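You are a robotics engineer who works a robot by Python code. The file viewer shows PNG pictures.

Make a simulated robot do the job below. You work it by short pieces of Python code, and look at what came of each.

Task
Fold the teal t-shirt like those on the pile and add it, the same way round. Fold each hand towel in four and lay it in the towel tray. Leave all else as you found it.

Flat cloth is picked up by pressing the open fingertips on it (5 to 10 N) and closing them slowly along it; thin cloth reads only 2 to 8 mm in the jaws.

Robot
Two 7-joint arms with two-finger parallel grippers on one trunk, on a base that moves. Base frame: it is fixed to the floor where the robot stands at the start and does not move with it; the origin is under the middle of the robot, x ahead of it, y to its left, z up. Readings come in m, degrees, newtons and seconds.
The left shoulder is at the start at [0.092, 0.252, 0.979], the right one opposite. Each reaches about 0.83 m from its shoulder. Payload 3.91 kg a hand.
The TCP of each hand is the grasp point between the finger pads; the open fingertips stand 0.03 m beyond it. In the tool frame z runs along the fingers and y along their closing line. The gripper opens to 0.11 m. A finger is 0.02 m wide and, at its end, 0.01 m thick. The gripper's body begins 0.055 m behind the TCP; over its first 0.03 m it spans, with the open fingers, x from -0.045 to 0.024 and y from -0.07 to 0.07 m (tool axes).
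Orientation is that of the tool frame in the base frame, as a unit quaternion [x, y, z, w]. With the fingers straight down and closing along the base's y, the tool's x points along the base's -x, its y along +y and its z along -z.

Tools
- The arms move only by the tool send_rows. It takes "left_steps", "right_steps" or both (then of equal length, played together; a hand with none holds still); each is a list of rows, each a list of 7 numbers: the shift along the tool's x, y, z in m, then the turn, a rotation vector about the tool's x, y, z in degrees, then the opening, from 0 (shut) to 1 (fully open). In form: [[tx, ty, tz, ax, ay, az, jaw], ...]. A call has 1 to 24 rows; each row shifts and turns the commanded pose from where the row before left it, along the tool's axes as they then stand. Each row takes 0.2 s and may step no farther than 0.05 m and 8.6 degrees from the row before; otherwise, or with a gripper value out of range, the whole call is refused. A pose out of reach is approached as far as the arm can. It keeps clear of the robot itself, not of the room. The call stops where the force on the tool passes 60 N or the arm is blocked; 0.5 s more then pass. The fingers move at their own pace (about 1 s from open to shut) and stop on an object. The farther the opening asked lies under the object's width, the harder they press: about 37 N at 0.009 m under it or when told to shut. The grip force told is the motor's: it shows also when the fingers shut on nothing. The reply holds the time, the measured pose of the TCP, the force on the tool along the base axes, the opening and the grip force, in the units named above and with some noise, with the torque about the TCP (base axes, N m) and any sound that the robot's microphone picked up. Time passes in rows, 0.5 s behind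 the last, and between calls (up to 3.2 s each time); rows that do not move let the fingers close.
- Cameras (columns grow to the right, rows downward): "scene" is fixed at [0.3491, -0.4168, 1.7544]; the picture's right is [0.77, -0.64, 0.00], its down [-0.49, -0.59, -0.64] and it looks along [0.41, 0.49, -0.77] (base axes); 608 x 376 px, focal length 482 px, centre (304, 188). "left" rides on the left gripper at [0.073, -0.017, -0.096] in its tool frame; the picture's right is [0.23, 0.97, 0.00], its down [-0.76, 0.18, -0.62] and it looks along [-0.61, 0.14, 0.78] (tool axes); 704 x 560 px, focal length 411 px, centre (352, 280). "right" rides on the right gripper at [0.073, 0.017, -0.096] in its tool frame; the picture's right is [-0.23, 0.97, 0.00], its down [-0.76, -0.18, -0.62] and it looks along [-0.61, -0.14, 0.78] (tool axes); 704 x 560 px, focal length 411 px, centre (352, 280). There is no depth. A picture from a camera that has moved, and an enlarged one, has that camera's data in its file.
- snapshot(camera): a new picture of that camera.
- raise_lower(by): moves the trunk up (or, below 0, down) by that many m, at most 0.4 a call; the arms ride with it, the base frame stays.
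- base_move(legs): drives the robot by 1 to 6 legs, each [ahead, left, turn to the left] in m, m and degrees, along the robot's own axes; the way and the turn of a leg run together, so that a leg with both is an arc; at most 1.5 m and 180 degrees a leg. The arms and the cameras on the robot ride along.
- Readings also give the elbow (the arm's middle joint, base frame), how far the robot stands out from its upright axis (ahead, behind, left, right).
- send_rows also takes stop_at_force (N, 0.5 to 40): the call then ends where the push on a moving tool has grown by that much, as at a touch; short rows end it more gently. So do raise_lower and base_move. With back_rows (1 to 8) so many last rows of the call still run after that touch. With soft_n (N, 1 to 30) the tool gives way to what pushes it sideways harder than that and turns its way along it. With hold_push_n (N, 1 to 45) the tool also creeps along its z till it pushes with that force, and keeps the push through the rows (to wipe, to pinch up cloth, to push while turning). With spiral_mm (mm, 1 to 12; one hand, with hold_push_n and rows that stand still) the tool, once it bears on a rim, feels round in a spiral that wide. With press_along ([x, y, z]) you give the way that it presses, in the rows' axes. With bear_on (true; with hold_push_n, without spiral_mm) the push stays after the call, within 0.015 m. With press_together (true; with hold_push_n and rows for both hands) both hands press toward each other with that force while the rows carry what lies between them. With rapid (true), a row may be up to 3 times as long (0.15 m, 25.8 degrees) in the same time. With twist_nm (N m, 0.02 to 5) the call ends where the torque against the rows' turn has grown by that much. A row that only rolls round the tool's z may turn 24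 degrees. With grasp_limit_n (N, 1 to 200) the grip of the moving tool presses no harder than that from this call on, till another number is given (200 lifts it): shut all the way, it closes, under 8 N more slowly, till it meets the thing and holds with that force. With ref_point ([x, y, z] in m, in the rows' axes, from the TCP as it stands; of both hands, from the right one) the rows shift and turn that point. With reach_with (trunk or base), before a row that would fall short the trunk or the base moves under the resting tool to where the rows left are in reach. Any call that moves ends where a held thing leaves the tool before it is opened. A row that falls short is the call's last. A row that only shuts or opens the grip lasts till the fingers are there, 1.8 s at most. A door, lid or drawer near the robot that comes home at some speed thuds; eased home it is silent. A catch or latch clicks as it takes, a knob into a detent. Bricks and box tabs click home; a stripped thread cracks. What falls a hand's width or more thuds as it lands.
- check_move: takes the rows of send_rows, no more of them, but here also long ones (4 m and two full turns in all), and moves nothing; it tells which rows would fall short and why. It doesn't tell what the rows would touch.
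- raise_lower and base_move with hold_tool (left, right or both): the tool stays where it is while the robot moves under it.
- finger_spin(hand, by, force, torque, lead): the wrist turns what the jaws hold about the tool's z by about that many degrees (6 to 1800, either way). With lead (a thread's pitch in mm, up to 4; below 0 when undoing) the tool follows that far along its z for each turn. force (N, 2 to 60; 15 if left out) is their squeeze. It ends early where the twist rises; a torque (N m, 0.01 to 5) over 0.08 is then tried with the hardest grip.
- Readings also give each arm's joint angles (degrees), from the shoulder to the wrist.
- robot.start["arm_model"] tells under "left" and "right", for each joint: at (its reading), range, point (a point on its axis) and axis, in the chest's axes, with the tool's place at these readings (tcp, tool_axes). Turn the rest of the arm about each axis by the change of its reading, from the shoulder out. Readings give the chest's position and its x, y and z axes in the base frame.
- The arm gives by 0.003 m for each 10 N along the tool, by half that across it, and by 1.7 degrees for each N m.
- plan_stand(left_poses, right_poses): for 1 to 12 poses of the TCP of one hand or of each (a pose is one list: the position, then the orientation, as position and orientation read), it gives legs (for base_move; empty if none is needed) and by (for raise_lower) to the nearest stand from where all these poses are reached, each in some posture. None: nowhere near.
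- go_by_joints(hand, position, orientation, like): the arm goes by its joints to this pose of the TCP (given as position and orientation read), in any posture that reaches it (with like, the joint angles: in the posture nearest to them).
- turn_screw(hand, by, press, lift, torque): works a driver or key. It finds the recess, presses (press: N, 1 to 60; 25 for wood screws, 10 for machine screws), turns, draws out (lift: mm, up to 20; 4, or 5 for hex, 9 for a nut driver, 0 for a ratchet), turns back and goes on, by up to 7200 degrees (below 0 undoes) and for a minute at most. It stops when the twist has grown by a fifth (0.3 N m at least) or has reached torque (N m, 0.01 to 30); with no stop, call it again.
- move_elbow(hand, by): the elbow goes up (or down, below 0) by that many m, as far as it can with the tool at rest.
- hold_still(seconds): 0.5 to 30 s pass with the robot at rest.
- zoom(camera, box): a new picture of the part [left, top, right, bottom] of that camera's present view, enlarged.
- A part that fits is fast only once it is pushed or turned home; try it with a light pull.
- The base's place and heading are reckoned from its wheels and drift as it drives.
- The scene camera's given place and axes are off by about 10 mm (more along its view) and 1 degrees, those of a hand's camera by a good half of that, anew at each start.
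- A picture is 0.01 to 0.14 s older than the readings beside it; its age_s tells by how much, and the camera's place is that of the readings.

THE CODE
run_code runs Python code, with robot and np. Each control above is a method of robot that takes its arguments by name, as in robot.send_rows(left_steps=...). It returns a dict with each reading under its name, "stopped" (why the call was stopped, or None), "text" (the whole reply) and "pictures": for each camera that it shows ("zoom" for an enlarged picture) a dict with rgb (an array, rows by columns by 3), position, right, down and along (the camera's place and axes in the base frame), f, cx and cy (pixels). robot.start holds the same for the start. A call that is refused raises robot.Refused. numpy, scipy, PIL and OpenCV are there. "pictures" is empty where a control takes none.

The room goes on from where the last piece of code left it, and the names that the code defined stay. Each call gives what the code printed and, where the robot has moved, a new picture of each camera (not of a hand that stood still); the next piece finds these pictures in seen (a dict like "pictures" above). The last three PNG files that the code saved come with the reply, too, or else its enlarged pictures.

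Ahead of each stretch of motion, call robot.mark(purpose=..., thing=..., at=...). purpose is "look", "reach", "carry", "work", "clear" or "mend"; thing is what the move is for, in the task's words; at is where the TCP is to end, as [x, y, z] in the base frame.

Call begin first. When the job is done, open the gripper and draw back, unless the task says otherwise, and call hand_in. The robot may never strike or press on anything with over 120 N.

Request:
begin()

```text
The code runs in /workdir/runs/start0.
time_s: 0.0
left_position: [0.4767, 0.0464, 1.0274]
left_orientation: [-0.003, 1.0, 0.001, 0.002]
left_ft_force: [0.0, 0.0, 0.0]
left_ft_torque: [0.0, 0.0, 0.0]
left_opening: 0.11
left_grasp_force: 0.1
left_joint angles: [156.8, 18.2, -87.5, 89.6, -61.4, 101.4, -104.8]
left_elbow: [0.3738, 0.3271, 1.143]
right_position: [0.4362, -0.3565, 1.0014]
right_orientation: [0.0, 1.0, 0.0, 0.001]
right_ft_force: [0.0, 0.0, 0.0]
right_ft_torque: [0.0, 0.0, 0.0]
right_opening: 0.11
right_grasp_force: 0.1
right_joint angles: [21.0, 125.0, 34.0, 109.8, 126.3, -90.8, 35.4]
right_elbow: [0.172, -0.5149, 1.1689]
trunk travel left (down, up): [-0.238, 0.277]
robot x, y, heading: [0.0013, -0.0036, 0.0]
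stands out: [0.52, 0.32, 0.39, 0.6]
chest position: [0.0762, -0.0002, 0.9911]
chest axes: [[0.8, 0.0, -0.6], [0.0, 1.0, 0.0], [0.6, 0.0, 0.8]]
at 0 s; pictures: scene, right, left
```

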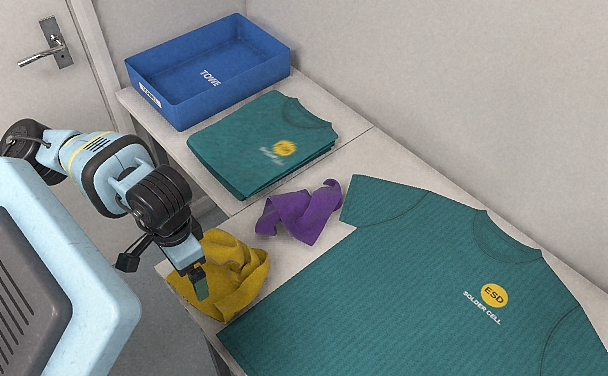

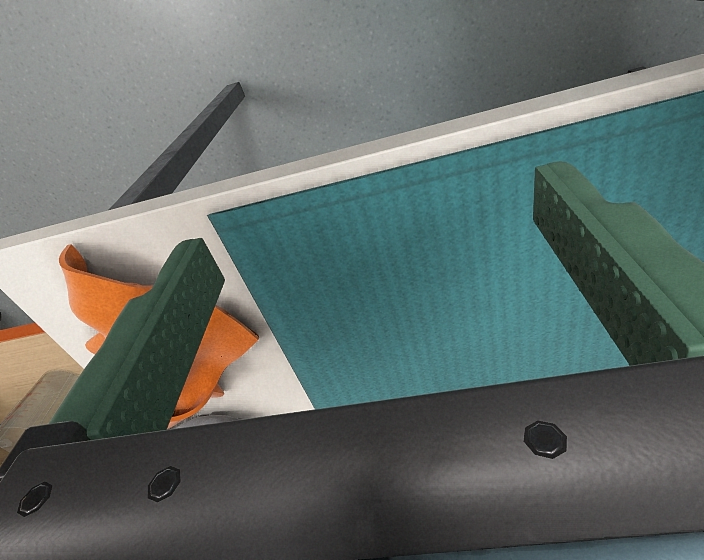

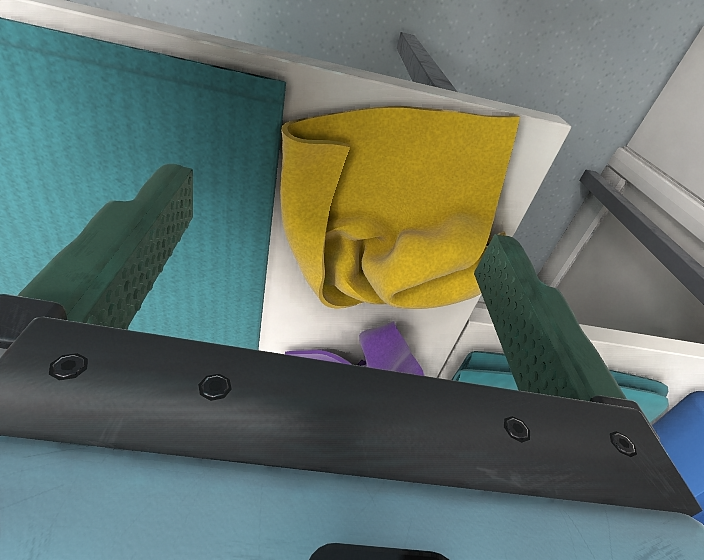

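```python
import numpy as np, cv2
from PIL import Image
print(robot.start.keys())
for k,v in robot.start['pictures'].items():
    print(k, {a:(b if a!='rgb' else b.shape) for a,b in v.items()})
print(robot.start['arm_model'])
z=robot.zoom(camera='scene', box=[160,70,360,220]); print(z['text'])
Image.fromarray(z['pictures']['zoom']['rgb']).save('z1.png')
z=robot.zoom(camera='scene', box=[140,160,380,340]); 
Image.fromarray(z['pictures']['zoom']['rgb']).save('z2.png')
z=robot.zoom(camera='scene', box=[100,0,320,150]); 
Image.fromarray(z['pictures']['zoom']['rgb']).save('z3.png')
```

```text
dict_keys(['stopped', 'text', 'time_s', 'left_position', 'left_orientation', 'left_ft_force', 'left_ft_torque', 'left_opening', 'left_grasp_force', 'left_joint angles', 'left_elbow', 'right_position', 'right_orientation', 'right_ft_force', 'right_ft_torque', 'right_opening', 'right_grasp_force', 'right_joint angles', 'right_elbow', 'trunk travel left (down, up)', 'robot x, y, heading', 'stands out', 'chest position', 'chest axes', 'pictures', 'arm_model'])
scene {'position': array([ 0.3491, -0.4168,  1.7544]), 'right': array([ 0.7714, -0.6363,  0.    ]), 'down': array([-0.4886, -0.5924, -0.6405]), 'along': array([ 0.4076,  0.4941, -0.7679]), 'f': 481.8, 'cx': 304.0, 'cy': 188.0, 'age_s': 0.054, 'rgb': (376, 608, 3)}
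right {'position': array([ 0.3643, -0.3406,  1.0965]), 'right': array([2.264e-01, 9.741e-01, 8.000e-04]), 'down': array([ 0.7608, -0.1773,  0.6244]), 'along': array([ 0.6083, -0.1408, -0.7811]), 'f': 410.9, 'cx': 352.0, 'cy': 280.0, 'age_s': 0.024, 'rgb': (560, 704, 3)}
left {'position': array([0.404 , 0.0289, 1.1233]), 'right': array([-2.327e-01,  9.725e-01,  8.000e-04]), 'down': array([0.7588, 0.181 , 0.6256]), 'along': array([ 0.6083,  0.1461, -0.7802]), 'f': 410.9, 'cx': 352.0, 'cy': 280.0, 'age_s': 0.026, 'rgb': (560, 704, 3)}
{'left': {'at': [156.79, 18.18, -87.45, 89.6, -61.36, 101.41, -104.78], 'range': [[-66.0, 170.0], [-23.0, 147.0], [-147.0, 147.0], [2.0, 144.0], [-164.0, 164.0], [-115.0, 115.0], [-172.0, 172.0]], 'point': [[0.02, 0.182, 0.0], [0.02, 0.252, 0.0], [0.0574, 0.2831, 0.0872], [0.1471, 0.3274, 0.2997], [0.1666, 0.2438, 0.3563], [0.1843, 0.046, 0.4211], [0.2174, 0.0461, 0.3772]], 'axis': [[0.0, -1.0, 0.0], [-0.9191, 0.0, 0.3941], [-0.3745, -0.312, -0.8732], [0.9236, -0.0422, -0.381], [-0.0847, 0.9469, -0.3101], [0.7709, 0.2594, 0.5818], [-0.6021, -0.0012, 0.7984]], 'slides': [False, False, False, False, False, False, False], 'tcp': [0.2987, 0.0463, 0.2694], 'tool_axes': [[-0.7984, -0.0045, -0.6021], [-0.0043, 1.0, -0.0017], [0.6021, 0.0012, -0.7984]]}, 'right': {'at': [21.05, 125.05, 34.01, 109.81, 126.3, -90.76, 35.45], 'range': [[-66.0, 170.0], [-23.0, 147.0], [-147.0, 147.0], [2.0, 144.0], [-164.0, 164.0], [-115.0, 115.0], [-172.0, 172.0]], 'point': [[0.02, -0.182, 0.0], [0.02, -0.252, 0.0], [-0.0006, -0.3337, 0.0535], [-0.0304, -0.5148, 0.2001], [0.0332, -0.4777, 0.2718], [0.1676, -0.3566, 0.3764], [0.2006, -0.3566, 0.3324]], 'axis': [[0.0, -1.0, 0.0], [-0.9333, 0.0, -0.3591], [-0.2062, -0.8187, 0.5359], [-0.7657, 0.476, 0.4325], [0.643, 0.5797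, 0.5005], [0.4634, -0.8148, 0.3484], [0.6011, 0.0002, -0.7992]], 'slides': [False, False, False, False, False, False, False], 'tcp': [0.2818, -0.3566, 0.2245], 'tool_axes': [[-0.7992, 0.0003, -0.6011], [0.0002, 1.0, 0.0003], [0.6011, 0.0002, -0.7992]]}}
2.51 times; it has an f, cx and cy of its own
at 0 s; pictures: z1.png, z2.png, z3.png
```

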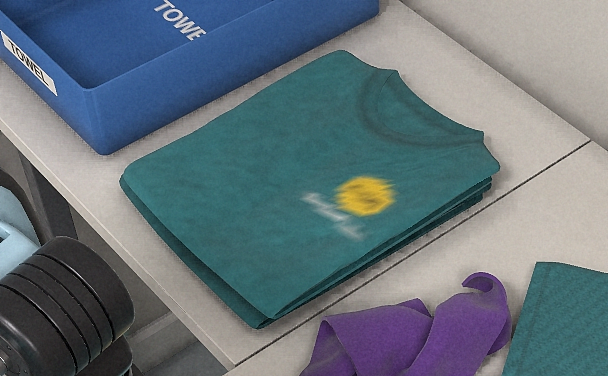

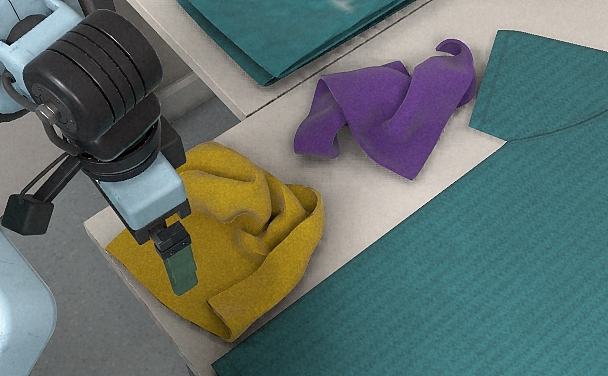

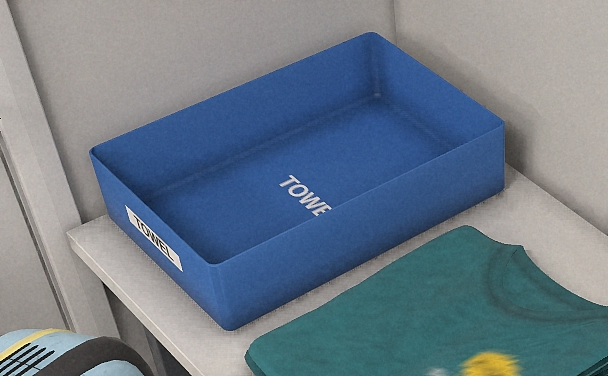

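```python
def ray(p,u,v):
    d=p['along']+p['right']*(u-p['cx'])/p['f']+p['down']*(v-p['cy'])/p['f']
    return np.array(p['position']), d/np.linalg.norm(d)
def onz(p,u,v,z):
    o,d=ray(p,u,v); return o+d*(z-o[2])/d[2]
def proj(p,X):
    d=np.array(X)-p['position']; a=d@p['along']
    return np.array([p['cx']+p['f']*(d@p['right'])/a, p['cy']+p['f']*(d@p['down'])/a])
def tri(obs):
    A=np.zeros((3,3));b=np.zeros(3)
    for p,u,v in obs:
        o,d=ray(p,u,v);M=np.eye(3)-np.outer(d,d);A+=M;b+=M@o
    X=np.linalg.solve(A,b)
    return X,[np.round(proj(p,X)-[u,v],1) for p,u,v in obs]
P0=robot.start['pictures']
S,L,R=P0['scene'],P0['left'],P0['right']
print(tri([(S,216.5,334),(L,285,81)]))
print(tri([(S,154,267),(L,571,125)]))
print(tri([(S,181.5+0,298.5)]+[(L,518,116)]))
print(tri([(S,304+0,245),(L,395,323)]))
def ortho(p,z,x0,x1,y0,y1,res=0.001,name=None,grid=0.05):
    # picture with x up, y to the left
    xs=np.arange(x1,x0,-res); ys=np.arange(y1,y0,-res)
    X,Y=np.meshgrid(xs,ys,indexing='ij')
    D=np.stack([X,Y,np.full_like(X,z)],-1)-p['position']
    a=D@p['along']
    u=p['cx']+p['f']*(D@p['right'])/a; v=p['cy']+p['f']*(D@p['down'])/a
    u[a<=0]=-10
    im=cv2.remap(p['rgb'],(u-0.5).astype(np.float32),(v-0.5).astype(np.float32),cv2.INTER_CUBIC)
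    return im
def grid(im,x0,x1,y0,y1,res=0.001,step=0.05):
    im=np.ascontiguousarray(im); ov=im.copy()
    for x in np.arange(np.ceil(x0/step)*step,x1,step):
        r=int(round((x1-x)/res)); cv2.line(ov,(0,r),(im.shape[1],r),(255,255,255),1)
    for y in np.arange(np.ceil(y0/step)*step,y1,step):
        c=int(round((y1-y)/res)); cv2.line(ov,(c,0),(c,im.shape[0]),(255,255,255),1)
    im=cv2.addWeighted(im,0.75,ov,0.25,0)
    for x in np.arange(np.ceil(x0/step)*step,x1,step):
        r=int(round((x1-x)/res)); cv2.putText(im,f'{x:.2f}',(2,r-2),0,0.38,(255,40,40),1)
    for y in np.arange(np.ceil(y0/step)*step,y1,step):
        c=int(round((y1-y)/res)); cv2.putText(im,f'{y:.2f}',(c-14,10),0,0.38,(255,40,40),1)
    return im
def top(p,z,box,res=0.001,name='top.png',step=0.05):
    im=grid(ortho(p,z,*box,res),*box,res,step); Image.fromarray(im).save(name); return im
```

```text
(array([ 4.71870744e-01, -6.60320902e-05,  8.28350746e-01]), [array([ 2.6, -3.4]), array([ -1. , -13.6])])
(array([0.42567428, 0.09693639, 1.00391334]), [array([ 0.2, -1.3]), array([-3.3, -7.3])])
(array([0.48400837, 0.22532257, 0.65468962]), [array([ 1.9, -8.3]), array([ -6.4, -18.6])])
(array([0.81953731, 0.17202284, 0.65217557]), [array([ -4.3, -10.9]), array([-16. , -13.2])])
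at 0 s; pictures: none, as the robot has not moved
```

```python
box=(0.3,1.4,-0.9,0.9)
a=top(S,0.8,box,0.0015,'t1.png',0.1)
l=ortho(L,0.8,*box,0.0015); r=ortho(R,0.8,*box,0.0015)
m=l.copy(); m[:,int(1.05/0.0015):]=r[:,int(1.05/0.0015):]
Image.fromarray(grid(m,*box,0.0015,0.1)).save('t2.png')
```

```text
at 0 s; pictures: t1.png, t2.png
```

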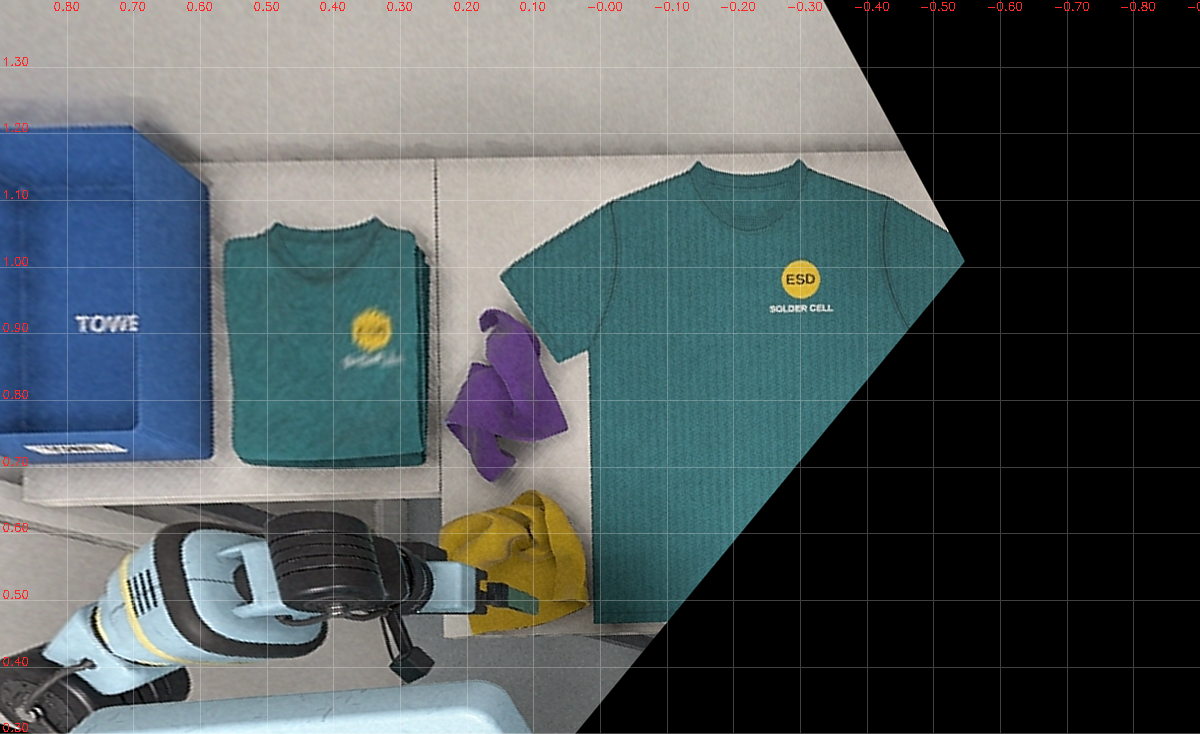

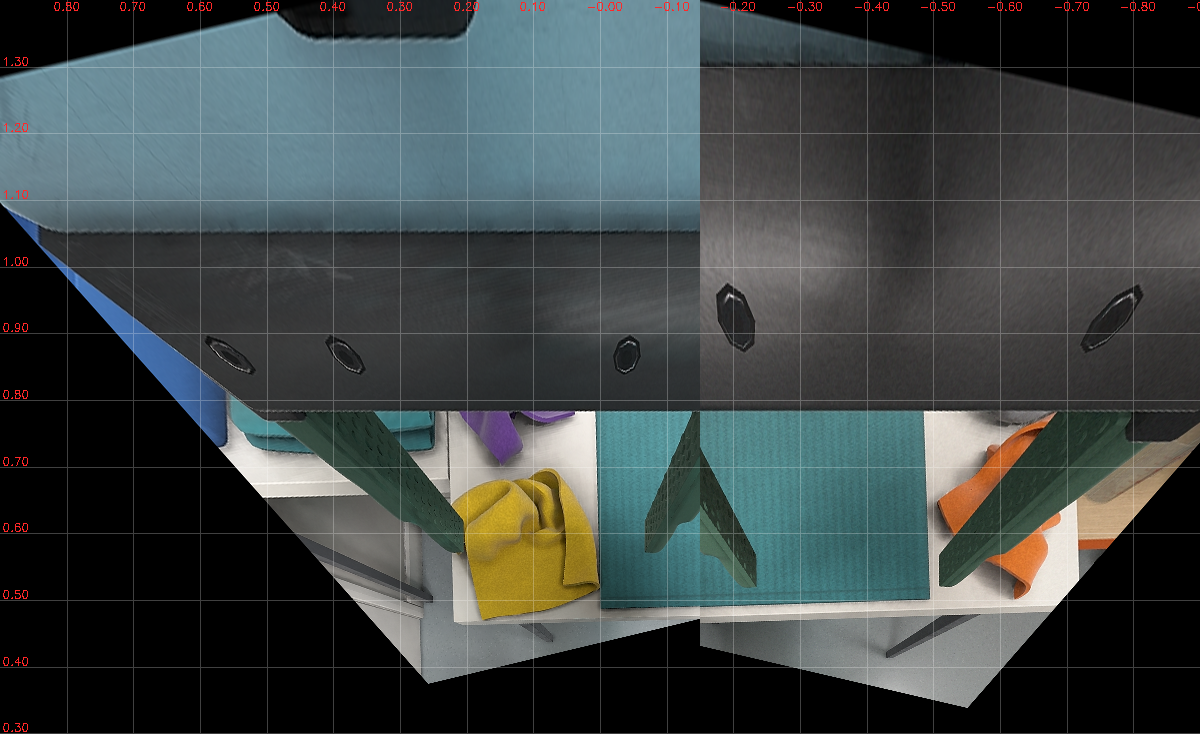

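```python
z=robot.zoom(camera='scene', box=[245,170,355,255]); Image.fromarray(z['pictures']['zoom']['rgb']).save('z1.png')
z=robot.zoom(camera='right', box=[0,200,320,450]); Image.fromarray(z['pictures']['zoom']['rgb']).save('z2.png')
z=robot.zoom(camera='left', box=[240,80,580,390]); Image.fromarray(z['pictures']['zoom']['rgb']).save('z3.png')
```

```text
at 0 s; pictures: z1.png, z2.png, z3.png
```

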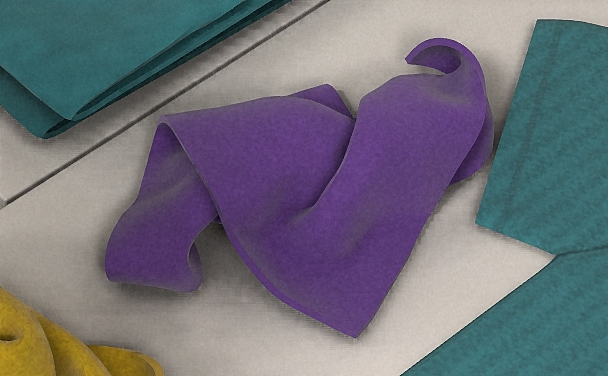

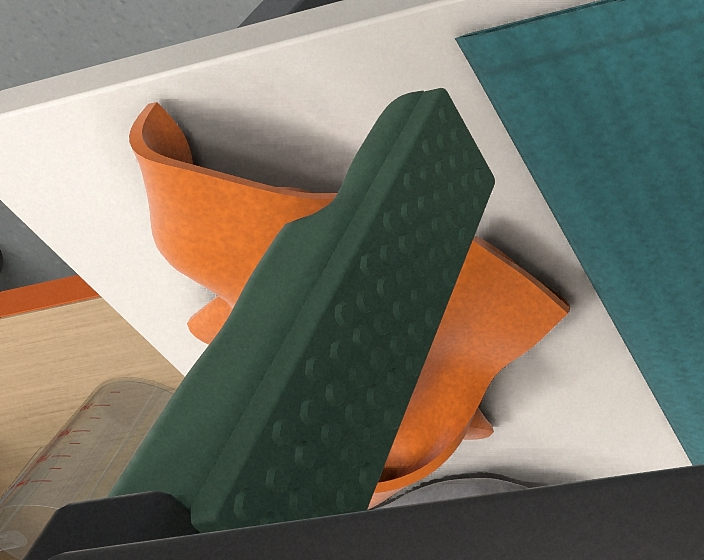

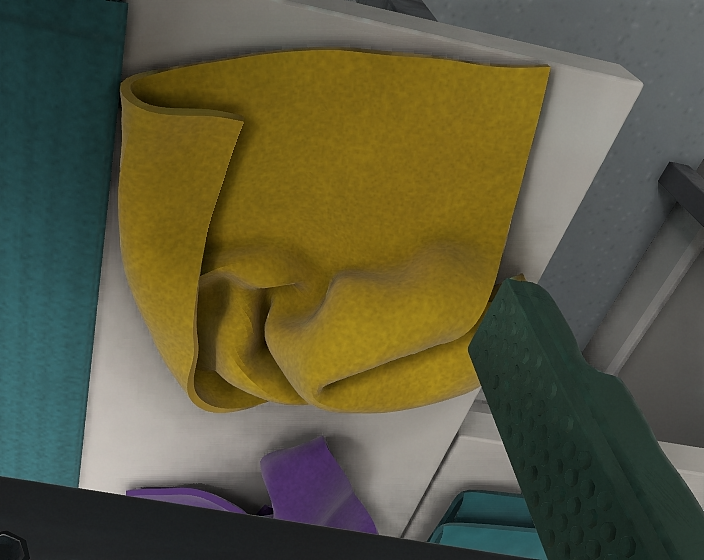

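```python
import time
from scipy.spatial.transform import Rotation as Rot, Slerp
from scipy.optimize import least_squares
AM=robot.start['arm_model']
R0=np.array([[-1,0,0],[0,1,0],[0,0,-1.]])
def ori(yaw=0,pitch=0,roll=0,spin=0):
    # yaw about base z; pitch>0: fingers point forward (along yawed x); roll>0: fingers point to the left; spin about tool z
    return (Rot.from_euler('z',yaw,degrees=True)*Rot.from_euler('y',-pitch,degrees=True)*Rot.from_euler('x',roll,degrees=True)).as_matrix()@R0@Rot.from_euler('z',spin,degrees=True).as_matrix()
def quat(Rm): return list(Rot.from_matrix(Rm).as_quat())
def fk(h,q):
    m=AM[h]; Rm=np.eye(3); t=np.zeros(3); pts=[]
    for i in range(7):
        p=np.array(m['point'][i]); a=np.array(m['axis'][i]); a=a/np.linalg.norm(a)
        pts.append(Rm@p+t)
        Ri=Rot.from_rotvec(a*np.radians(q[i]-m['at'][i])).as_matrix()
        t=Rm@(p-Ri@p)+t; Rm=Rm@Ri
    return Rm@np.array(m['tcp'])+t, Rm@np.array(m['tool_axes']).T, np.array(pts)
st=robot.start
C=np.array(st['chest axes']).T; c=np.array(st['chest position'])
for h in ('left','right'):
    p,Rm,pts=fk(h,st[h+'_joint angles']); print(C@p+c, np.round(C@Rm,2)); print(np.round((C@pts.T).T+c,3))
    print(np.linalg.norm(pts[3]-pts[1]),np.linalg.norm(pts[5]-pts[3]),np.linalg.norm(p-pts[5]))
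print(onz(R,235,90,0), onz(L,405,35,0))
for x,pi in [(1.10,0),(1.10,30),(1.0,0),(0.9,0),(0.8,0)]:
    r=robot.plan_stand(right_poses=[[x,-0.245,0.83]+quat(ori(0,pi))]); print(x,pi,r['text'])
r=robot.plan_stand(right_poses=[[1.1,-0.105,0.83]+quat(ori(0,30)),[1.1,-0.3,1.08]+quat(ori(0,30))],left_poses=[[0.5,-0.105,0.83]+quat(ori(0,0)),[0.5,-0.3,1.08]+quat(ori(0,0))]); print(r)
```

```text
[0.47708607 0.04635102 1.02725088] [[-1.   -0.    0.  ]
 [-0.01  1.    0.  ]
 [-0.    0.   -1.  ]]
[[0.092 0.182 0.979]
 [0.092 0.252 0.979]
 [0.174 0.283 1.026]
 [0.374 0.327 1.143]
 [0.423 0.244 1.176]
 [0.476 0.046 1.217]
 [0.477 0.046 1.162]]
0.33415514389958945 0.308719548952522 0.19000089473415452
[ 0.4362557  -0.357037    1.00121711] [[-1. -0. -0.]
 [-0.  1.  0.]
 [ 0.  0. -1.]]
[[ 0.092 -0.182  0.979]
 [ 0.092 -0.252  0.979]
 [ 0.108 -0.334  1.034]
 [ 0.172 -0.515  1.169]
 [ 0.266 -0.478  1.188]
 [ 0.436 -0.357  1.191]
 [ 0.436 -0.357  1.136]]
0.33413172510388855 0.30872792228757034 0.1900401273304621
[ 0.561088   -0.68509246  0.        ] [0.52659538 0.18828635 0.        ]
1.1 0 legs: [[0.45, -0.15, 0.0], [0.0, 0.0, 30.0]]
by: 0.2
1.1 30 legs: [[0.3, -0.075, 0.0], [0.0, 0.0, 30.0]]
by: 0.0
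1.0 0 legs: [[0.3, -0.075, 0.0], [0.0, 0.0, 30.0]]
by: 0.0
0.9 0 legs: [[0.3, -0.075, 0.0]]
by: 0.0
0.8 0 legs: [[0.225, 0.0, 0.0]]
by: 0.0
{'stopped': None, 'text': 'legs: None\nby: None', 'legs': None, 'by': None, 'pictures': {}}
at 0 s; pictures: scene
```

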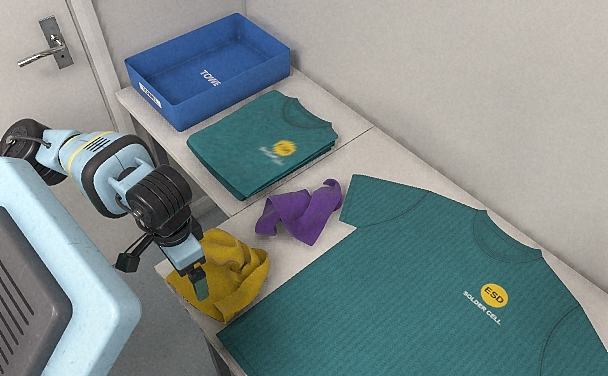

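```python
def ps(l=None,r=None):
    kw={}
    if l: kw['left_poses']=[list(map(float,p))+quat(Rm) for p,Rm in l]
    if r: kw['right_poses']=[list(map(float,p))+quat(Rm) for p,Rm in r]
    o=robot.plan_stand(**kw); return o['legs'],o['by']
t=time.time()
for x in (0.95,1.0,1.05,1.1,1.15,1.2,1.3,1.5):
    print(x, ps(r=[((x,-0.4,0.83),ori())],l=[((x,-0.1,0.83),ori())]), ps(r=[((x,-0.4,0.83),ori(0,35))],l=[((x,-0.1,0.83),ori(0,35))]), round(time.time()-t,1))
```

```text
0.95 ([[0.375, -0.3, 0.0]], 0.0) ([[0.3, -0.15, 0.0]], 0.0) 0.4
1.0 ([[0.45, -0.225, 0.0]], 0.2) ([[0.3, -0.225, 0.0]], 0.0) 0.8
1.05 ([[0.45, -0.225, 0.0]], 0.2) ([[0.375, -0.3, 0.0]], 0.0) 1.2
1.1 (None, None) ([[0.375, -0.3, 0.0]], 0.0) 1.6
1.15 (None, None) ([[0.375, -0.3, 0.0]], 0.0) 1.9
1.2 (None, None) (None, None) 2.2
1.3 (None, None) (None, None) 2.5
1.5 (None, None) (None, None) 2.8
at 0 s; pictures: scene
```

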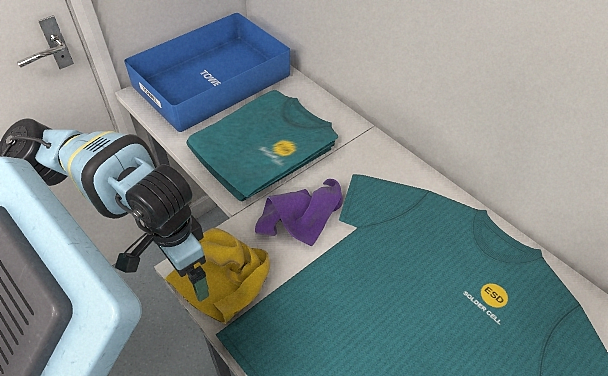

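```python
for x,y in ((-1.0,0),(-1.3,0),(-1.6,0),(0,-1.2),(0,-1.6),(0,1.2),(0.0,1.6),(0.8,0.41),(1.05,0.41),(1.0,0.72),(0.8,0.72)):
    print(x,y, ps(r=[((x,y,0.9),ori())]), ps(l=[((x,y,0.9),ori())]))
print()
for x in (0.5,0.55,0.6,0.65,0.7):
  for xf in (1.0,1.05,1.1):
    print(x,xf,[ps(r=[((xf,y,0.83),ori(0,35))],l=[((x,y,0.83),ori(0,0))]) for y in (-0.105,-0.385)],[ps(l=[((xf,y,0.83),ori(0,35))],r=[((x,y,0.83),ori(0,0))]) for y in (-0.105,-0.385)])
```

```text
-1.0 0 ([[-0.675, 0.0, 0.0]], 0.0) ([[-0.6, -0.15, 0.0]], 0.0)
-1.3 0 ([[-0.975, 0.0, 0.0]], 0.0) ([[-0.9, -0.15, 0.0]], 0.0)
-1.6 0 ([[-1.125, 0.0, 0.0], [0.0, 0.0, -30.0]], 0.1) ([[-1.2, -0.15, 0.0]], 0.0)
0 -1.2 ([[-0.075, -0.45, 0.0]], 0.0) ([[-0.3, -0.975, 0.0], [0.0, 0.0, -15.0]], 0.0)
0 -1.6 ([[0.0, -0.9, 0.0]], 0.0) ([[-0.075, -1.2, 0.0], [0.0, 0.0, -60.0]], 0.0)
0 1.2 ([[-0.15, 0.525, 0.0], [0.0, 0.0, 90.0]], 0.1) ([[-0.075, 0.45, 0.0]], 0.0)
0.0 1.6 (None, None) (None, None)
0.8 0.41 ([[0.225, 0.375, 0.0], [0.0, 0.0, 15.0]], 0.0) ([[0.225, 0.075, 0.0]], 0.0)
1.05 0.41 ([[0.525, 0.525, 0.0]], 0.0) ([[0.45, 0.525, 0.0], [0.0, 0.0, -30.0]], 0.0)
1.0 0.72 ([[0.45, 0.525, 0.0], [0.0, 0.0, 30.0]], 0.0) ([[0.45, 0.525, 0.0]], 0.0)
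0.8 0.72 ([[0.3, 0.525, 0.0], [0.0, 0.0, 30.0]], 0.0) ([[0.225, 0.375, 0.0]], 0.0)

0.5 1.0 [([[0.3, -0.225, 0.0], [0.0, 0.0, 30.0]], 0.1), ([[0.225, -0.375, 0.0], [0.0, 0.0, 30.0]], 0.1)] [([[0.225, -0.075, 0.0], [0.0, 0.0, -30.0]], 0.1), ([[0.3, -0.3, 0.0], [0.0, 0.0, -30.0]], 0.1)]
0.5 1.05 [([[0.225, -0.3, 0.0], [0.0, 0.0, 60.0]], 0.0), ([[0.3, -0.375, 0.0], [0.0, 0.0, 30.0]], 0.2)] [([[0.225, 0.075, 0.0], [0.0, 0.0, -60.0]], 0.1), ([[0.225, -0.225, 0.0], [0.0, 0.0, -60.0]], 0.1)]
0.5 1.1 [([[0.3, -0.225, 0.0], [0.0, 0.0, 60.0]], 0.1), ([[0.3, -0.45, 0.0], [0.0, 0.0, 60.0]], 0.2)] [([[0.225, 0.075, 0.0], [0.0, 0.0, -60.0]], 0.1), ([[0.3, -0.3, 0.0], [0.0, 0.0, -60.0]], 0.2)]
0.55 1.0 [([[0.3, -0.075, 0.0], [0.0, 0.0, 15.0]], 0.1), ([[0.3, -0.375, 0.0], [0.0, 0.0, 15.0]], 0.1)] [([[0.225, -0.075, 0.0], [0.0, 0.0, -30.0]], 0.0), ([[0.3, -0.225, 0.0], [0.0, 0.0, -30.0]], 0.0)]
0.55 1.05 [([[0.3, -0.15, 0.0], [0.0, 0.0, 30.0]], 0.1), ([[0.3, -0.375, 0.0], [0.0, 0.0, 30.0]], 0.1)] [([[0.3, -0.075, 0.0], [0.0, 0.0, -30.0]], 0.1), ([[0.3, -0.375, 0.0], [0.0, 0.0, -30.0]], 0.1)]
0.55 1.1 [([[0.3, -0.3, 0.0], [0.0, 0.0, 60.0]], 0.1), ([[0.3, -0.375, 0.0], [0.0, 0.0, 30.0]], 0.1)] [([[0.3, -0.075, 0.0], [0.0, 0.0, -30.0]], 0.1), ([[0.3, -0.375, 0.0], [0.0, 0.0, -30.0]], 0.1)]
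0.6 1.0 [([[0.3, -0.15, 0.0], [0.0, 0.0, 15.0]], 0.0), ([[0.375, -0.3, 0.0]], 0.1)] [([[0.3, -0.225, 0.0]], 0.0), ([[0.3, -0.225, 0.0], [0.0, 0.0, -30.0]], 0.0)]
0.6 1.05 [([[0.375, -0.15, 0.0], [0.0, 0.0, 15.0]], 0.1), ([[0.375, -0.3, 0.0]], 0.1)] [([[0.375, -0.225, 0.0]], 0.1), ([[0.3, -0.3, 0.0], [0.0, 0.0, -30.0]], 0.0)]
0.6 1.1 [([[0.45, -0.225, 0.0], [0.0, 0.0, 30.0]], 0.2), ([[0.375, -0.375, 0.0], [0.0, 0.0, 15.0]], 0.1)] [([[0.375, -0.15, 0.0], [0.0, 0.0, -30.0]], 0.2), ([[0.375, -0.375, 0.0], [0.0, 0.0, -15.0]], 0.1)]
0.65 1.0 [([[0.3, -0.075, 0.0], [0.0, 0.0, 15.0]], 0.0), ([[0.375, -0.225, 0.0]], 0.1)] [([[0.3, -0.225, 0.0]], 0.0), ([[0.3, -0.225, 0.0], [0.0, 0.0, -30.0]], 0.0)]
0.65 1.05 [([[0.3, -0.075, 0.0], [0.0, 0.0, 15.0]], 0.0), ([[0.375, -0.225, 0.0]], 0.1)] [([[0.3, -0.15, 0.0], [0.0, 0.0, -15.0]], 0.0), ([[0.3, -0.3, 0.0], [0.0, 0.0, -30.0]], 0.0)]
0.65 1.1 [([[0.3, -0.15, 0.0], [0.0, 0.0, 30.0]], 0.0), ([[0.375, -0.3, 0.0], [0.0, 0.0, 15.0]], 0.1)] [([[0.375, -0.15, 0.0], [0.0, 0.0, -15.0]], 0.1), ([[0.45, -0.375, 0.0], [0.0, 0.0, -15.0]], 0.2)]
0.7 1.0 [([[0.3, -0.075, 0.0], [0.0, 0.0, 15.0]], 0.0), ([[0.3, -0.225, 0.0]], 0.0)] [([[0.3, -0.075, 0.0], [0.0, 0.0, -15.0]], 0.0), ([[0.375, -0.375, 0.0]], 0.0)]
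0.7 1.05 [([[0.3, -0.075, 0.0], [0.0, 0.0, 15.0]], 0.0), ([[0.375, -0.3, 0.0]], 0.0)] [([[0.3, -0.15, 0.0], [0.0, 0.0, -15.0]], 0.0), ([[0.3, -0.3, 0.0], [0.0, 0.0, -30.0]], 0.0)]
0.7 1.1 [([[0.45, -0.15, 0.0], [0.0, 0.0, 30.0]], 0.2), ([[0.375, -0.3, 0.0], [0.0, 0.0, 15.0]], 0.1)] [([[0.375, -0.15, 0.0], [0.0, 0.0, -15.0]], 0.1), ([[0.45, -0.375, 0.0], [0.0, 0.0, -15.0]], 0.2)]
at 0 s; pictures: scene
```

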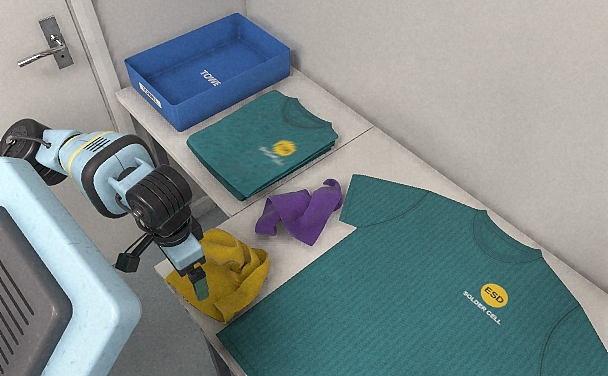

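```python
STATE=dict(robot.start)
def upd(r):
    for k,v in r.items():
        if k not in ('pictures',): STATE[k]=v
    return r
def pose(h): return np.array(STATE[h+'_position'],float), Rot.from_quat(STATE[h+'_orientation']).as_matrix()
JAW={'left':1.0,'right':1.0}
def brief(r):
    s=f"t={r.get('time_s')} stopped={r.get('stopped')} base={r.get('robot x, y, heading')}\n"
    for h in ('left','right'):
        if h+'_position' in r:
            s+=f" {h}: p={r[h+'_position']} q={r[h+'_orientation']} F={r[h+'_ft_force']} open={r[h+'_opening']} grip={r[h+'_grasp_force']} j={r[h+'_joint angles']} elb={r[h+'_elbow']}\n"
    print(s,end='')
def to_rows(start,poses):
    p,Rm=start; rows=[]
    for (p2,R2,j) in poses:
        t=Rm.T@(np.array(p2)-p); a=Rot.from_matrix(Rm.T@R2).as_rotvec(degrees=True)
        rows.append([float(x) for x in (*t,*a,min(1,max(0,j)))]); p,Rm=np.array(p2),R2
    return rows
def seg(a,b,n):
    (p,Ra,ja),(p2,Rb,jb)=a,b
    rv=Rot.from_matrix(Ra.T@Rb).as_rotvec()
    return [(np.array(p)+(np.array(p2)-np.array(p))*k/n, Ra@Rot.from_rotvec(rv*k/n).as_matrix(), ja+(jb-ja)*k/n) for k in range(1,n+1)]
def nsteps(a,b,v,w):
    return max(1,int(np.ceil(np.linalg.norm(np.array(b[0])-a[0])/v)),int(np.ceil(np.degrees(Rot.from_matrix(a[1].T@b[1]).magnitude())/w)))
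def plan(left=None,right=None,v=0.04,w=8.0,start=None):
    # waypoints (p,R|None,jaw|None); both lists equally long
    W={h:x for h,x in (('left',left),('right',right)) if x}
    cur={h:(*(start[h] if start else pose(h)),JAW[h]) for h in W}; st={h:cur[h][:2] for h in W}
    out={h:[] for h in W}; n=len(next(iter(W.values())))
    vs=v if isinstance(v,(list,tuple)) else [v]*n
    for i in range(n):
        nx={}
        for h in W:
            p,Rm,j=(list(W[h][i])+[None,None])[:3]
            nx[h]=(cur[h][0] if p is None else np.array(p,float), cur[h][1] if Rm is None else Rm, cur[h][2] if j is None else j)
        k=max(nsteps(cur[h],nx[h],vs[i],w) for h in W)
        for h in W: out[h]+=seg(cur[h],nx[h],k); cur[h]=nx[h]
    return st,out
def check(left=None,right=None,start=None,v=0.04):
    st,out=plan(left,right,v=v,start=start)
    n=len(next(iter(out.values())))
    idx=list(range(n)) if n<=24 else list(np.round(np.linspace(0,n-1,24)).astype(int))
    r=robot.check_move(**{h+'_steps':to_rows(st[h],[out[h][i] for i in idx]) for h in out}); print(r['text']); return r
def run(st,out,quiet=False,**kw):
    rows={h:to_rows(st[h],out[h]) for h in out}
    n=len(next(iter(rows.values()))); k=int(np.ceil(n/24)); m=int(np.ceil(n/k))
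    for i in range(0,n,m):
        r=upd(robot.send_rows(**{h+'_steps':rows[h][i:i+m] for h in rows},**kw))
        for h in rows: JAW[h]=rows[h][i:i+m][-1][6]
        if r['stopped']: break
    if not quiet: brief(r)
    return r
def go(left=None,right=None,v=0.04,w=8.0,quiet=False,**kw):
    st,out=plan(left,right,v,w); return run(st,out,quiet,**kw)
tgt=[((0.56,-0.47,1.22),ori(0,12),1.0)]
check(right=tgt)
robot.mark(purpose='look',thing='hand towels at the right end of the table',at=[0.56,-0.47,1.22])
r=go(right=tgt); print(r['text'])
```

```text
right hand would fall short: row 7 (row 7: joint 2, 6 at its end (1 is at the shoulder); short by 0.012 m and 0.0 degrees; the last pose is in reach with the trunk moved by 0.1 m; with reach_with the robot looks for a place from which the rows are in reach)
t=2.2 stopped=None base=[0.0013, -0.0036, 0.0]
 left: p=[0.4765, 0.0465, 1.0274] q=[-0.003, 1.0, 0.001, 0.002] F=[0.0, -0.2, -0.1] open=0.11 grip=0.0 j=[156.8, 18.2, -87.5, 89.6, -61.4, 101.4, -104.8] elb=[0.3738, 0.3271, 1.143]
 right: p=[0.5539, -0.4657, 1.2111] q=[-0.001, 0.995, 0.001, 0.101] F=[-0.1, 0.3, -0.1] open=0.11 grip=0.1 j=[-0.5, 147.0, 59.6, 31.3, 112.9, -115.6, -5.8] elb=[0.282, -0.4118, 1.2031]
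time_s: 2.2
left_position: [0.4765, 0.0465, 1.0274]
left_orientation: [-0.003, 1.0, 0.001, 0.002]
left_ft_force: [0.0, -0.2, -0.1]
left_ft_torque: [0.03, 0.0, 0.0]
left_opening: 0.11
left_grasp_force: 0.0
left_joint angles: [156.8, 18.2, -87.5, 89.6, -61.4, 101.4, -104.8]
left_elbow: [0.3738, 0.3271, 1.143]
right_position: [0.5539, -0.4657, 1.2111]
right_orientation: [-0.001, 0.995, 0.001, 0.101]
right_ft_force: [-0.1, 0.3, -0.1]
right_ft_torque: [-0.04, -0.01, -0.01]
right_opening: 0.11
right_grasp_force: 0.1
right_joint angles: [-0.5, 147.0, 59.6, 31.3, 112.9, -115.6, -5.8]
right_elbow: [0.282, -0.4118, 1.2031]
right hand out of reach, approached as far as the arm can: row 7 (row 7: joint 2, 6 at its end (1 is at the shoulder); short by 0.012 m and 0.0 degrees)
right joints allow a turn about the tool's z of: [170.0, -160.0]
trunk travel left (down, up): [-0.238, 0.277]
robot x, y, heading: [0.0013, -0.0036, 0.0]
stands out: [0.58, 0.32, 0.39, 0.54]
chest position: [0.076, -0.0001, 0.9914]
chest axes: [[0.8003, -0.0001, -0.5996], [0.0, 1.0, -0.0001], [0.5996, 0.0001, 0.8003]]
at 2 s; pictures: scene, right
```

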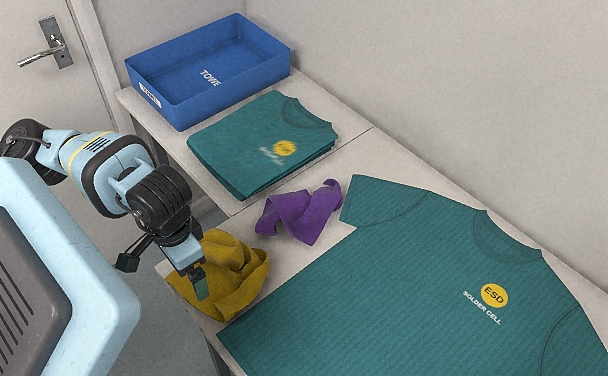

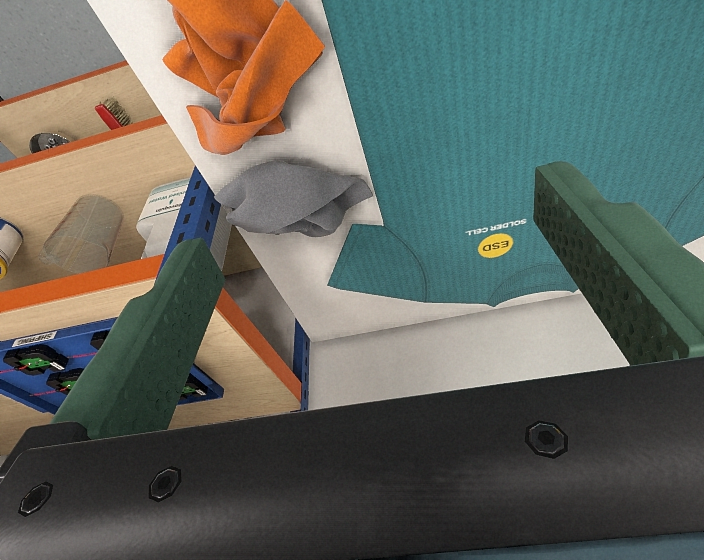

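```python
R1=seen['right']; S1=seen['scene']
print(tri([(R,258.5,335),(R1,325,47)]))
print(tri([(S,494.5,294),(R1,495,245)]))
z=robot.zoom(camera='right', box=[130,0,430,260]); Image.fromarray(z['pictures']['zoom']['rgb']).save('z1.png'); ZR1=z['pictures']['zoom']
z=robot.zoom(camera='scene', box=[215,120,345,210]); Image.fromarray(z['pictures']['zoom']['rgb']).save('z2.png')
_=top(R1,0.8,(0.45,1.25,-0.9,0.1),0.001,'t1.png')
```

```text
(array([ 0.63341056, -0.49628232,  0.81289212]), [array([1.7, 0.8]), array([-1.6, -0.8])])
(array([ 0.95148006, -0.3095616 ,  0.85288995]), [array([2.3, 0.8]), array([ 2.7, -1.5])])
at 2 s; pictures: z1.png, z2.png, t1.png
```

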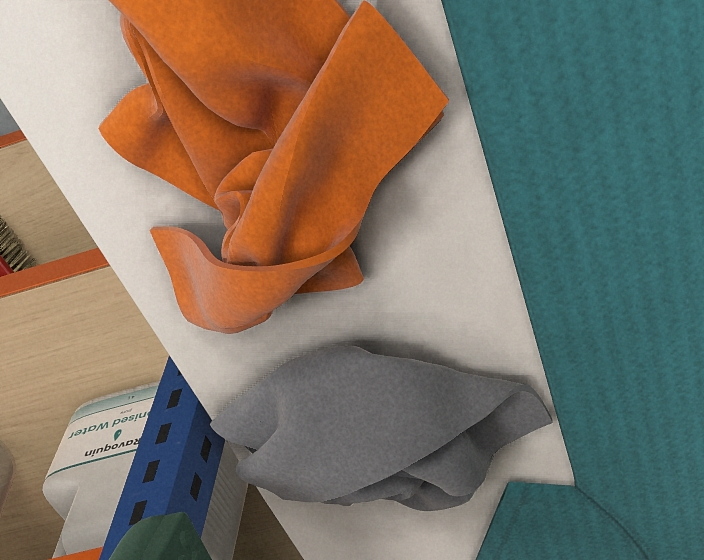

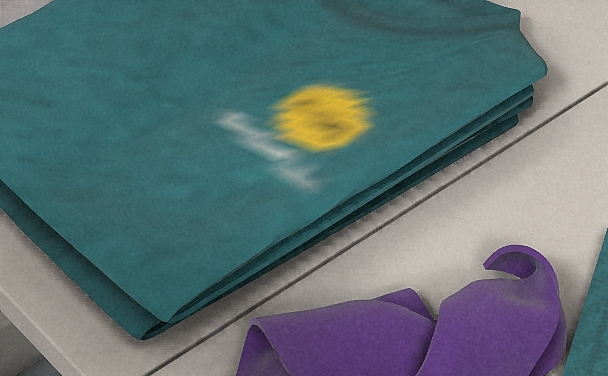

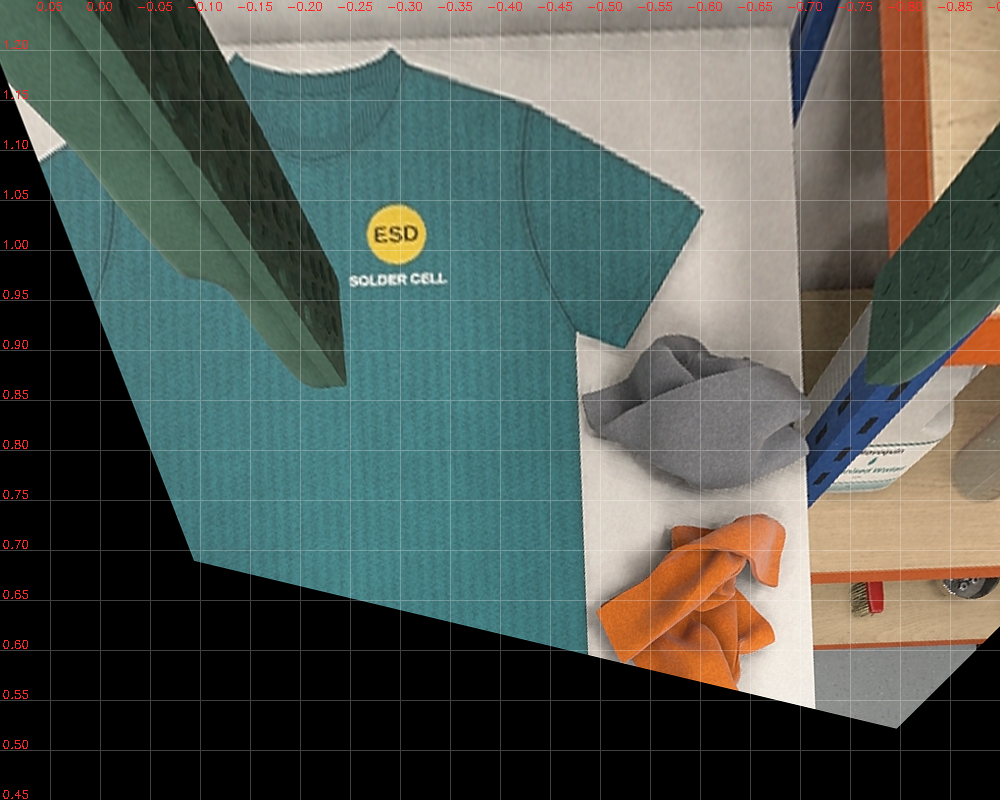

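```python
ZT=0.81
def foldposes(x,pi,spin,ya,yb,roll=0):
    return [((x,ya,ZT+0.03),ori(0,pi,0,spin)),((x,yb,ZT+0.30),ori(0,pi,0,spin)),((x,(ya+yb)/2,ZT+0.17),ori(0,pi,0,spin))]
t=time.time()
for name,(ya,yb) in (('Lfold',(-0.07,-0.36)),('Rfold',(-0.35,-0.06))):
  for far in ('right','left'):
    for pf in (30,45):
      for pn in (0,-20,-35):
        for sp in (0,180):
          F=foldposes(1.09,pf,sp,ya,yb); N=foldposes(0.51,pn,0,ya,yb)
          o=ps(l=N,r=F) if far=='right' else ps(l=F,r=N)
          if o[0] is not None: print(name,far,pf,pn,sp,o)
print(time.time()-t)
```

```text
8.463163137435913
at 2 s; pictures: scene
```

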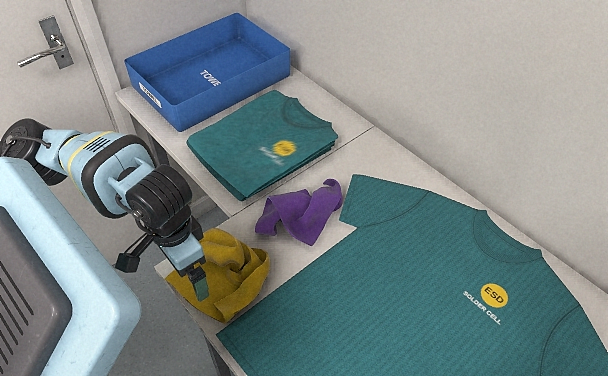

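```python
t=time.time()
for name,(ya,yb) in (('Lfold',(-0.07,-0.36)),('Rfold',(-0.35,-0.06))):
  for far in ('right','left'):
    for xf in (1.09,1.03):
      for pf in (30,45,60):
        F=foldposes(xf,pf,0,ya,yb)
        print(name,far,xf,pf,ps(r=F) if far=='right' else ps(l=F))
for name,(ya,yb) in (('Lfold',(-0.07,-0.36)),('Rfold',(-0.35,-0.06))):
  for far in ('right','left'):
    for xf,xn in ((1.09,0.56),(1.03,0.51),(1.03,0.56),(1.09,0.62),(1.03,0.62),(0.98,0.55)):
      for pf in (45,60):
       for pn in (0,-25):
        F=foldposes(xf,pf,0,ya,yb); N=foldposes(xn,pn,0,ya,yb)
        o=ps(l=N,r=F) if far=='right' else ps(l=F,r=N)
        if o[0] is not None: print(name,far,xf,xn,pf,pn,o)
print(time.time()-t)
```

```text
Lfold right 1.09 30 ([[0.45, -0.15, 0.0], [0.0, 0.0, 30.0]], 0.2)
Lfold right 1.09 45 ([[0.3, -0.075, 0.0], [0.0, 0.0, 30.0]], 0.1)
Lfold right 1.09 60 ([[0.3, -0.075, 0.0], [0.0, 0.0, 30.0]], 0.0)
Lfold right 1.03 30 ([[0.3, -0.075, 0.0], [0.0, 0.0, 30.0]], 0.1)
Lfold right 1.03 45 ([[0.3, -0.075, 0.0], [0.0, 0.0, 15.0]], 0.0)
Lfold right 1.03 60 ([[0.3, -0.075, 0.0], [0.0, 0.0, 15.0]], 0.0)
Lfold left 1.09 30 ([[0.45, -0.375, 0.0], [0.0, 0.0, -15.0]], 0.2)
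Lfold left 1.09 45 ([[0.45, -0.375, 0.0]], 0.2)
Lfold left 1.09 60 ([[0.375, -0.3, 0.0], [0.0, 0.0, -15.0]], 0.1)
Lfold left 1.03 30 ([[0.375, -0.375, 0.0], [0.0, 0.0, -15.0]], 0.1)
Lfold left 1.03 45 ([[0.375, -0.3, 0.0], [0.0, 0.0, -15.0]], 0.1)
Lfold left 1.03 60 ([[0.375, -0.375, 0.0]], 0.0)
Rfold right 1.09 30 ([[0.45, -0.15, 0.0], [0.0, 0.0, 30.0]], 0.2)
Rfold right 1.09 45 ([[0.3, -0.075, 0.0], [0.0, 0.0, 30.0]], 0.1)
Rfold right 1.09 60 ([[0.3, -0.075, 0.0], [0.0, 0.0, 30.0]], 0.0)
Rfold right 1.03 30 ([[0.3, -0.075, 0.0], [0.0, 0.0, 30.0]], 0.1)
Rfold right 1.03 45 ([[0.3, -0.075, 0.0], [0.0, 0.0, 30.0]], 0.0)
Rfold right 1.03 60 ([[0.225, 0.0, 0.0], [0.0, 0.0, 30.0]], 0.0)
Rfold left 1.09 30 ([[0.45, -0.375, 0.0], [0.0, 0.0, -15.0]], 0.2)
Rfold left 1.09 45 ([[0.375, -0.375, 0.0], [0.0, 0.0, -15.0]], 0.1)
Rfold left 1.09 60 ([[0.375, -0.375, 0.0]], 0.0)
Rfold left 1.03 30 ([[0.375, -0.3, 0.0], [0.0, 0.0, -15.0]], 0.1)
Rfold left 1.03 45 ([[0.375, -0.375, 0.0]], 0.0)
Rfold left 1.03 60 ([[0.375, -0.3, 0.0]], 0.0)
Lfold left 1.03 0.56 45 -25 ([[0.375, -0.15, 0.0], [0.0, 0.0, -15.0]], 0.2)
Lfold left 1.03 0.56 60 -25 ([[0.375, -0.15, 0.0], [0.0, 0.0, -15.0]], 0.2)
Lfold left 1.03 0.62 45 0 ([[0.375, -0.15, 0.0], [0.0, 0.0, -15.0]], 0.2)
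Lfold left 1.03 0.62 45 -25 ([[0.375, -0.15, 0.0], [0.0, 0.0, -15.0]], 0.2)
Lfold left 1.03 0.62 60 0 ([[0.375, -0.15, 0.0], [0.0, 0.0, -15.0]], 0.2)
Lfold left 1.03 0.62 60 -25 ([[0.375, -0.225, 0.0]], 0.2)
Lfold left 0.98 0.55 45 0 ([[0.3, -0.075, 0.0], [0.0, 0.0, -30.0]], 0.2)
Lfold left 0.98 0.55 45 -25 ([[0.3, -0.075, 0.0], [0.0, 0.0, -30.0]], 0.1)
Lfold left 0.98 0.55 60 0 ([[0.3, -0.15, 0.0], [0.0, 0.0, -15.0]], 0.2)
Lfold left 0.98 0.55 60 -25 ([[0.3, -0.075, 0.0], [0.0, 0.0, -30.0]], 0.1)
Rfold right 1.03 0.51 45 0 ([[0.3, -0.45, 0.0], [0.0, 0.0, 60.0]], 0.2)
Rfold right 1.03 0.51 60 0 ([[0.3, -0.45, 0.0], [0.0, 0.0, 60.0]], 0.2)
Rfold right 1.03 0.51 60 -25 ([[0.375, -0.375, 0.0], [0.0, 0.0, 30.0]], 0.2)
Rfold right 1.03 0.56 60 0 ([[0.375, -0.375, 0.0], [0.0, 0.0, 30.0]], 0.2)
Rfold right 1.03 0.56 60 -25 ([[0.375, -0.3, 0.0], [0.0, 0.0, 15.0]], 0.2)
Rfold right 1.09 0.62 60 -25 ([[0.45, -0.375, 0.0], [0.0, 0.0, 30.0]], 0.2)
Rfold right 1.03 0.62 45 -25 ([[0.45, -0.375, 0.0], [0.0, 0.0, 30.0]], 0.2)
Rfold right 1.03 0.62 60 0 ([[0.375, -0.3, 0.0], [0.0, 0.0, 15.0]], 0.2)
Rfold right 1.03 0.62 60 -25 ([[0.375, -0.3, 0.0], [0.0, 0.0, 15.0]], 0.2)
Rfold right 0.98 0.55 45 0 ([[0.375, -0.375, 0.0], [0.0, 0.0, 30.0]], 0.2)
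Rfold right 0.98 0.55 45 -25 ([[0.375, -0.3, 0.0], [0.0, 0.0, 15.0]], 0.2)
Rfold right 0.98 0.55 60 0 ([[0.375, -0.375, 0.0], [0.0, 0.0, 30.0]], 0.2)
Rfold right 0.98 0.55 60 -25 ([[0.375, -0.3, 0.0], [0.0, 0.0, 15.0]], 0.2)
22.39950442314148
at 2 s; pictures: scene
```

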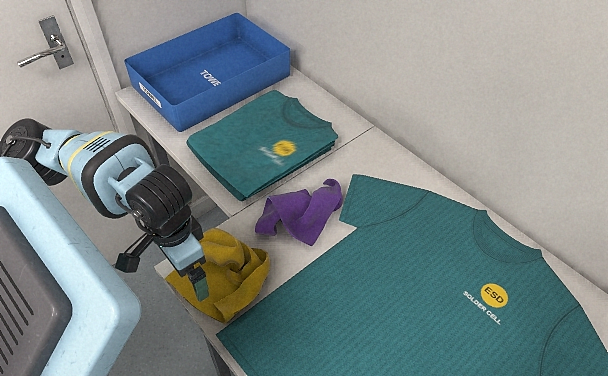

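```python
robot.mark(purpose='reach',thing='teal t-shirt',at=[0.53,-0.1,0.83])
r=upd(robot.raise_lower(by=0.2,hold_tool='both')); print(r['text'])
```

```text
time_s: 5.9
left_position: [0.4768, 0.0463, 1.0262]
left_orientation: [-0.002, 1.0, 0.002, 0.001]
left_ft_force: [-0.2, -0.3, -0.1]
left_ft_torque: [0.03, -0.04, 0.01]
left_opening: 0.11
left_grasp_force: 0.0
left_joint angles: [128.0, 18.6, -103.4, 95.9, -76.0, 80.6, -105.4]
left_elbow: [0.3669, 0.331, 1.2599]
right_position: [0.5546, -0.4656, 1.2088]
right_orientation: [0.0, 0.995, 0.001, 0.101]
right_ft_force: [-0.3, 0.0, 0.3]
right_ft_torque: [0.0, -0.04, 0.01]
right_opening: 0.11
right_grasp_force: 0.1
right_joint angles: [-20.9, 127.5, 52.4, 71.4, 112.2, -88.9, 11.8]
right_elbow: [0.2171, -0.502, 1.328]
trunk travel left (down, up): [-0.438, 0.077]
robot x, y, heading: [0.0013, -0.0036, 0.0]
stands out: [0.58, 0.28, 0.4, 0.58]
chest position: [0.0336, 0.0001, 1.1866]
chest axes: [[0.9249, 0.0, -0.3801], [0.0, 1.0, 0.0], [0.3801, 0.0, 0.9249]]
at 6 s; pictures: scene
```

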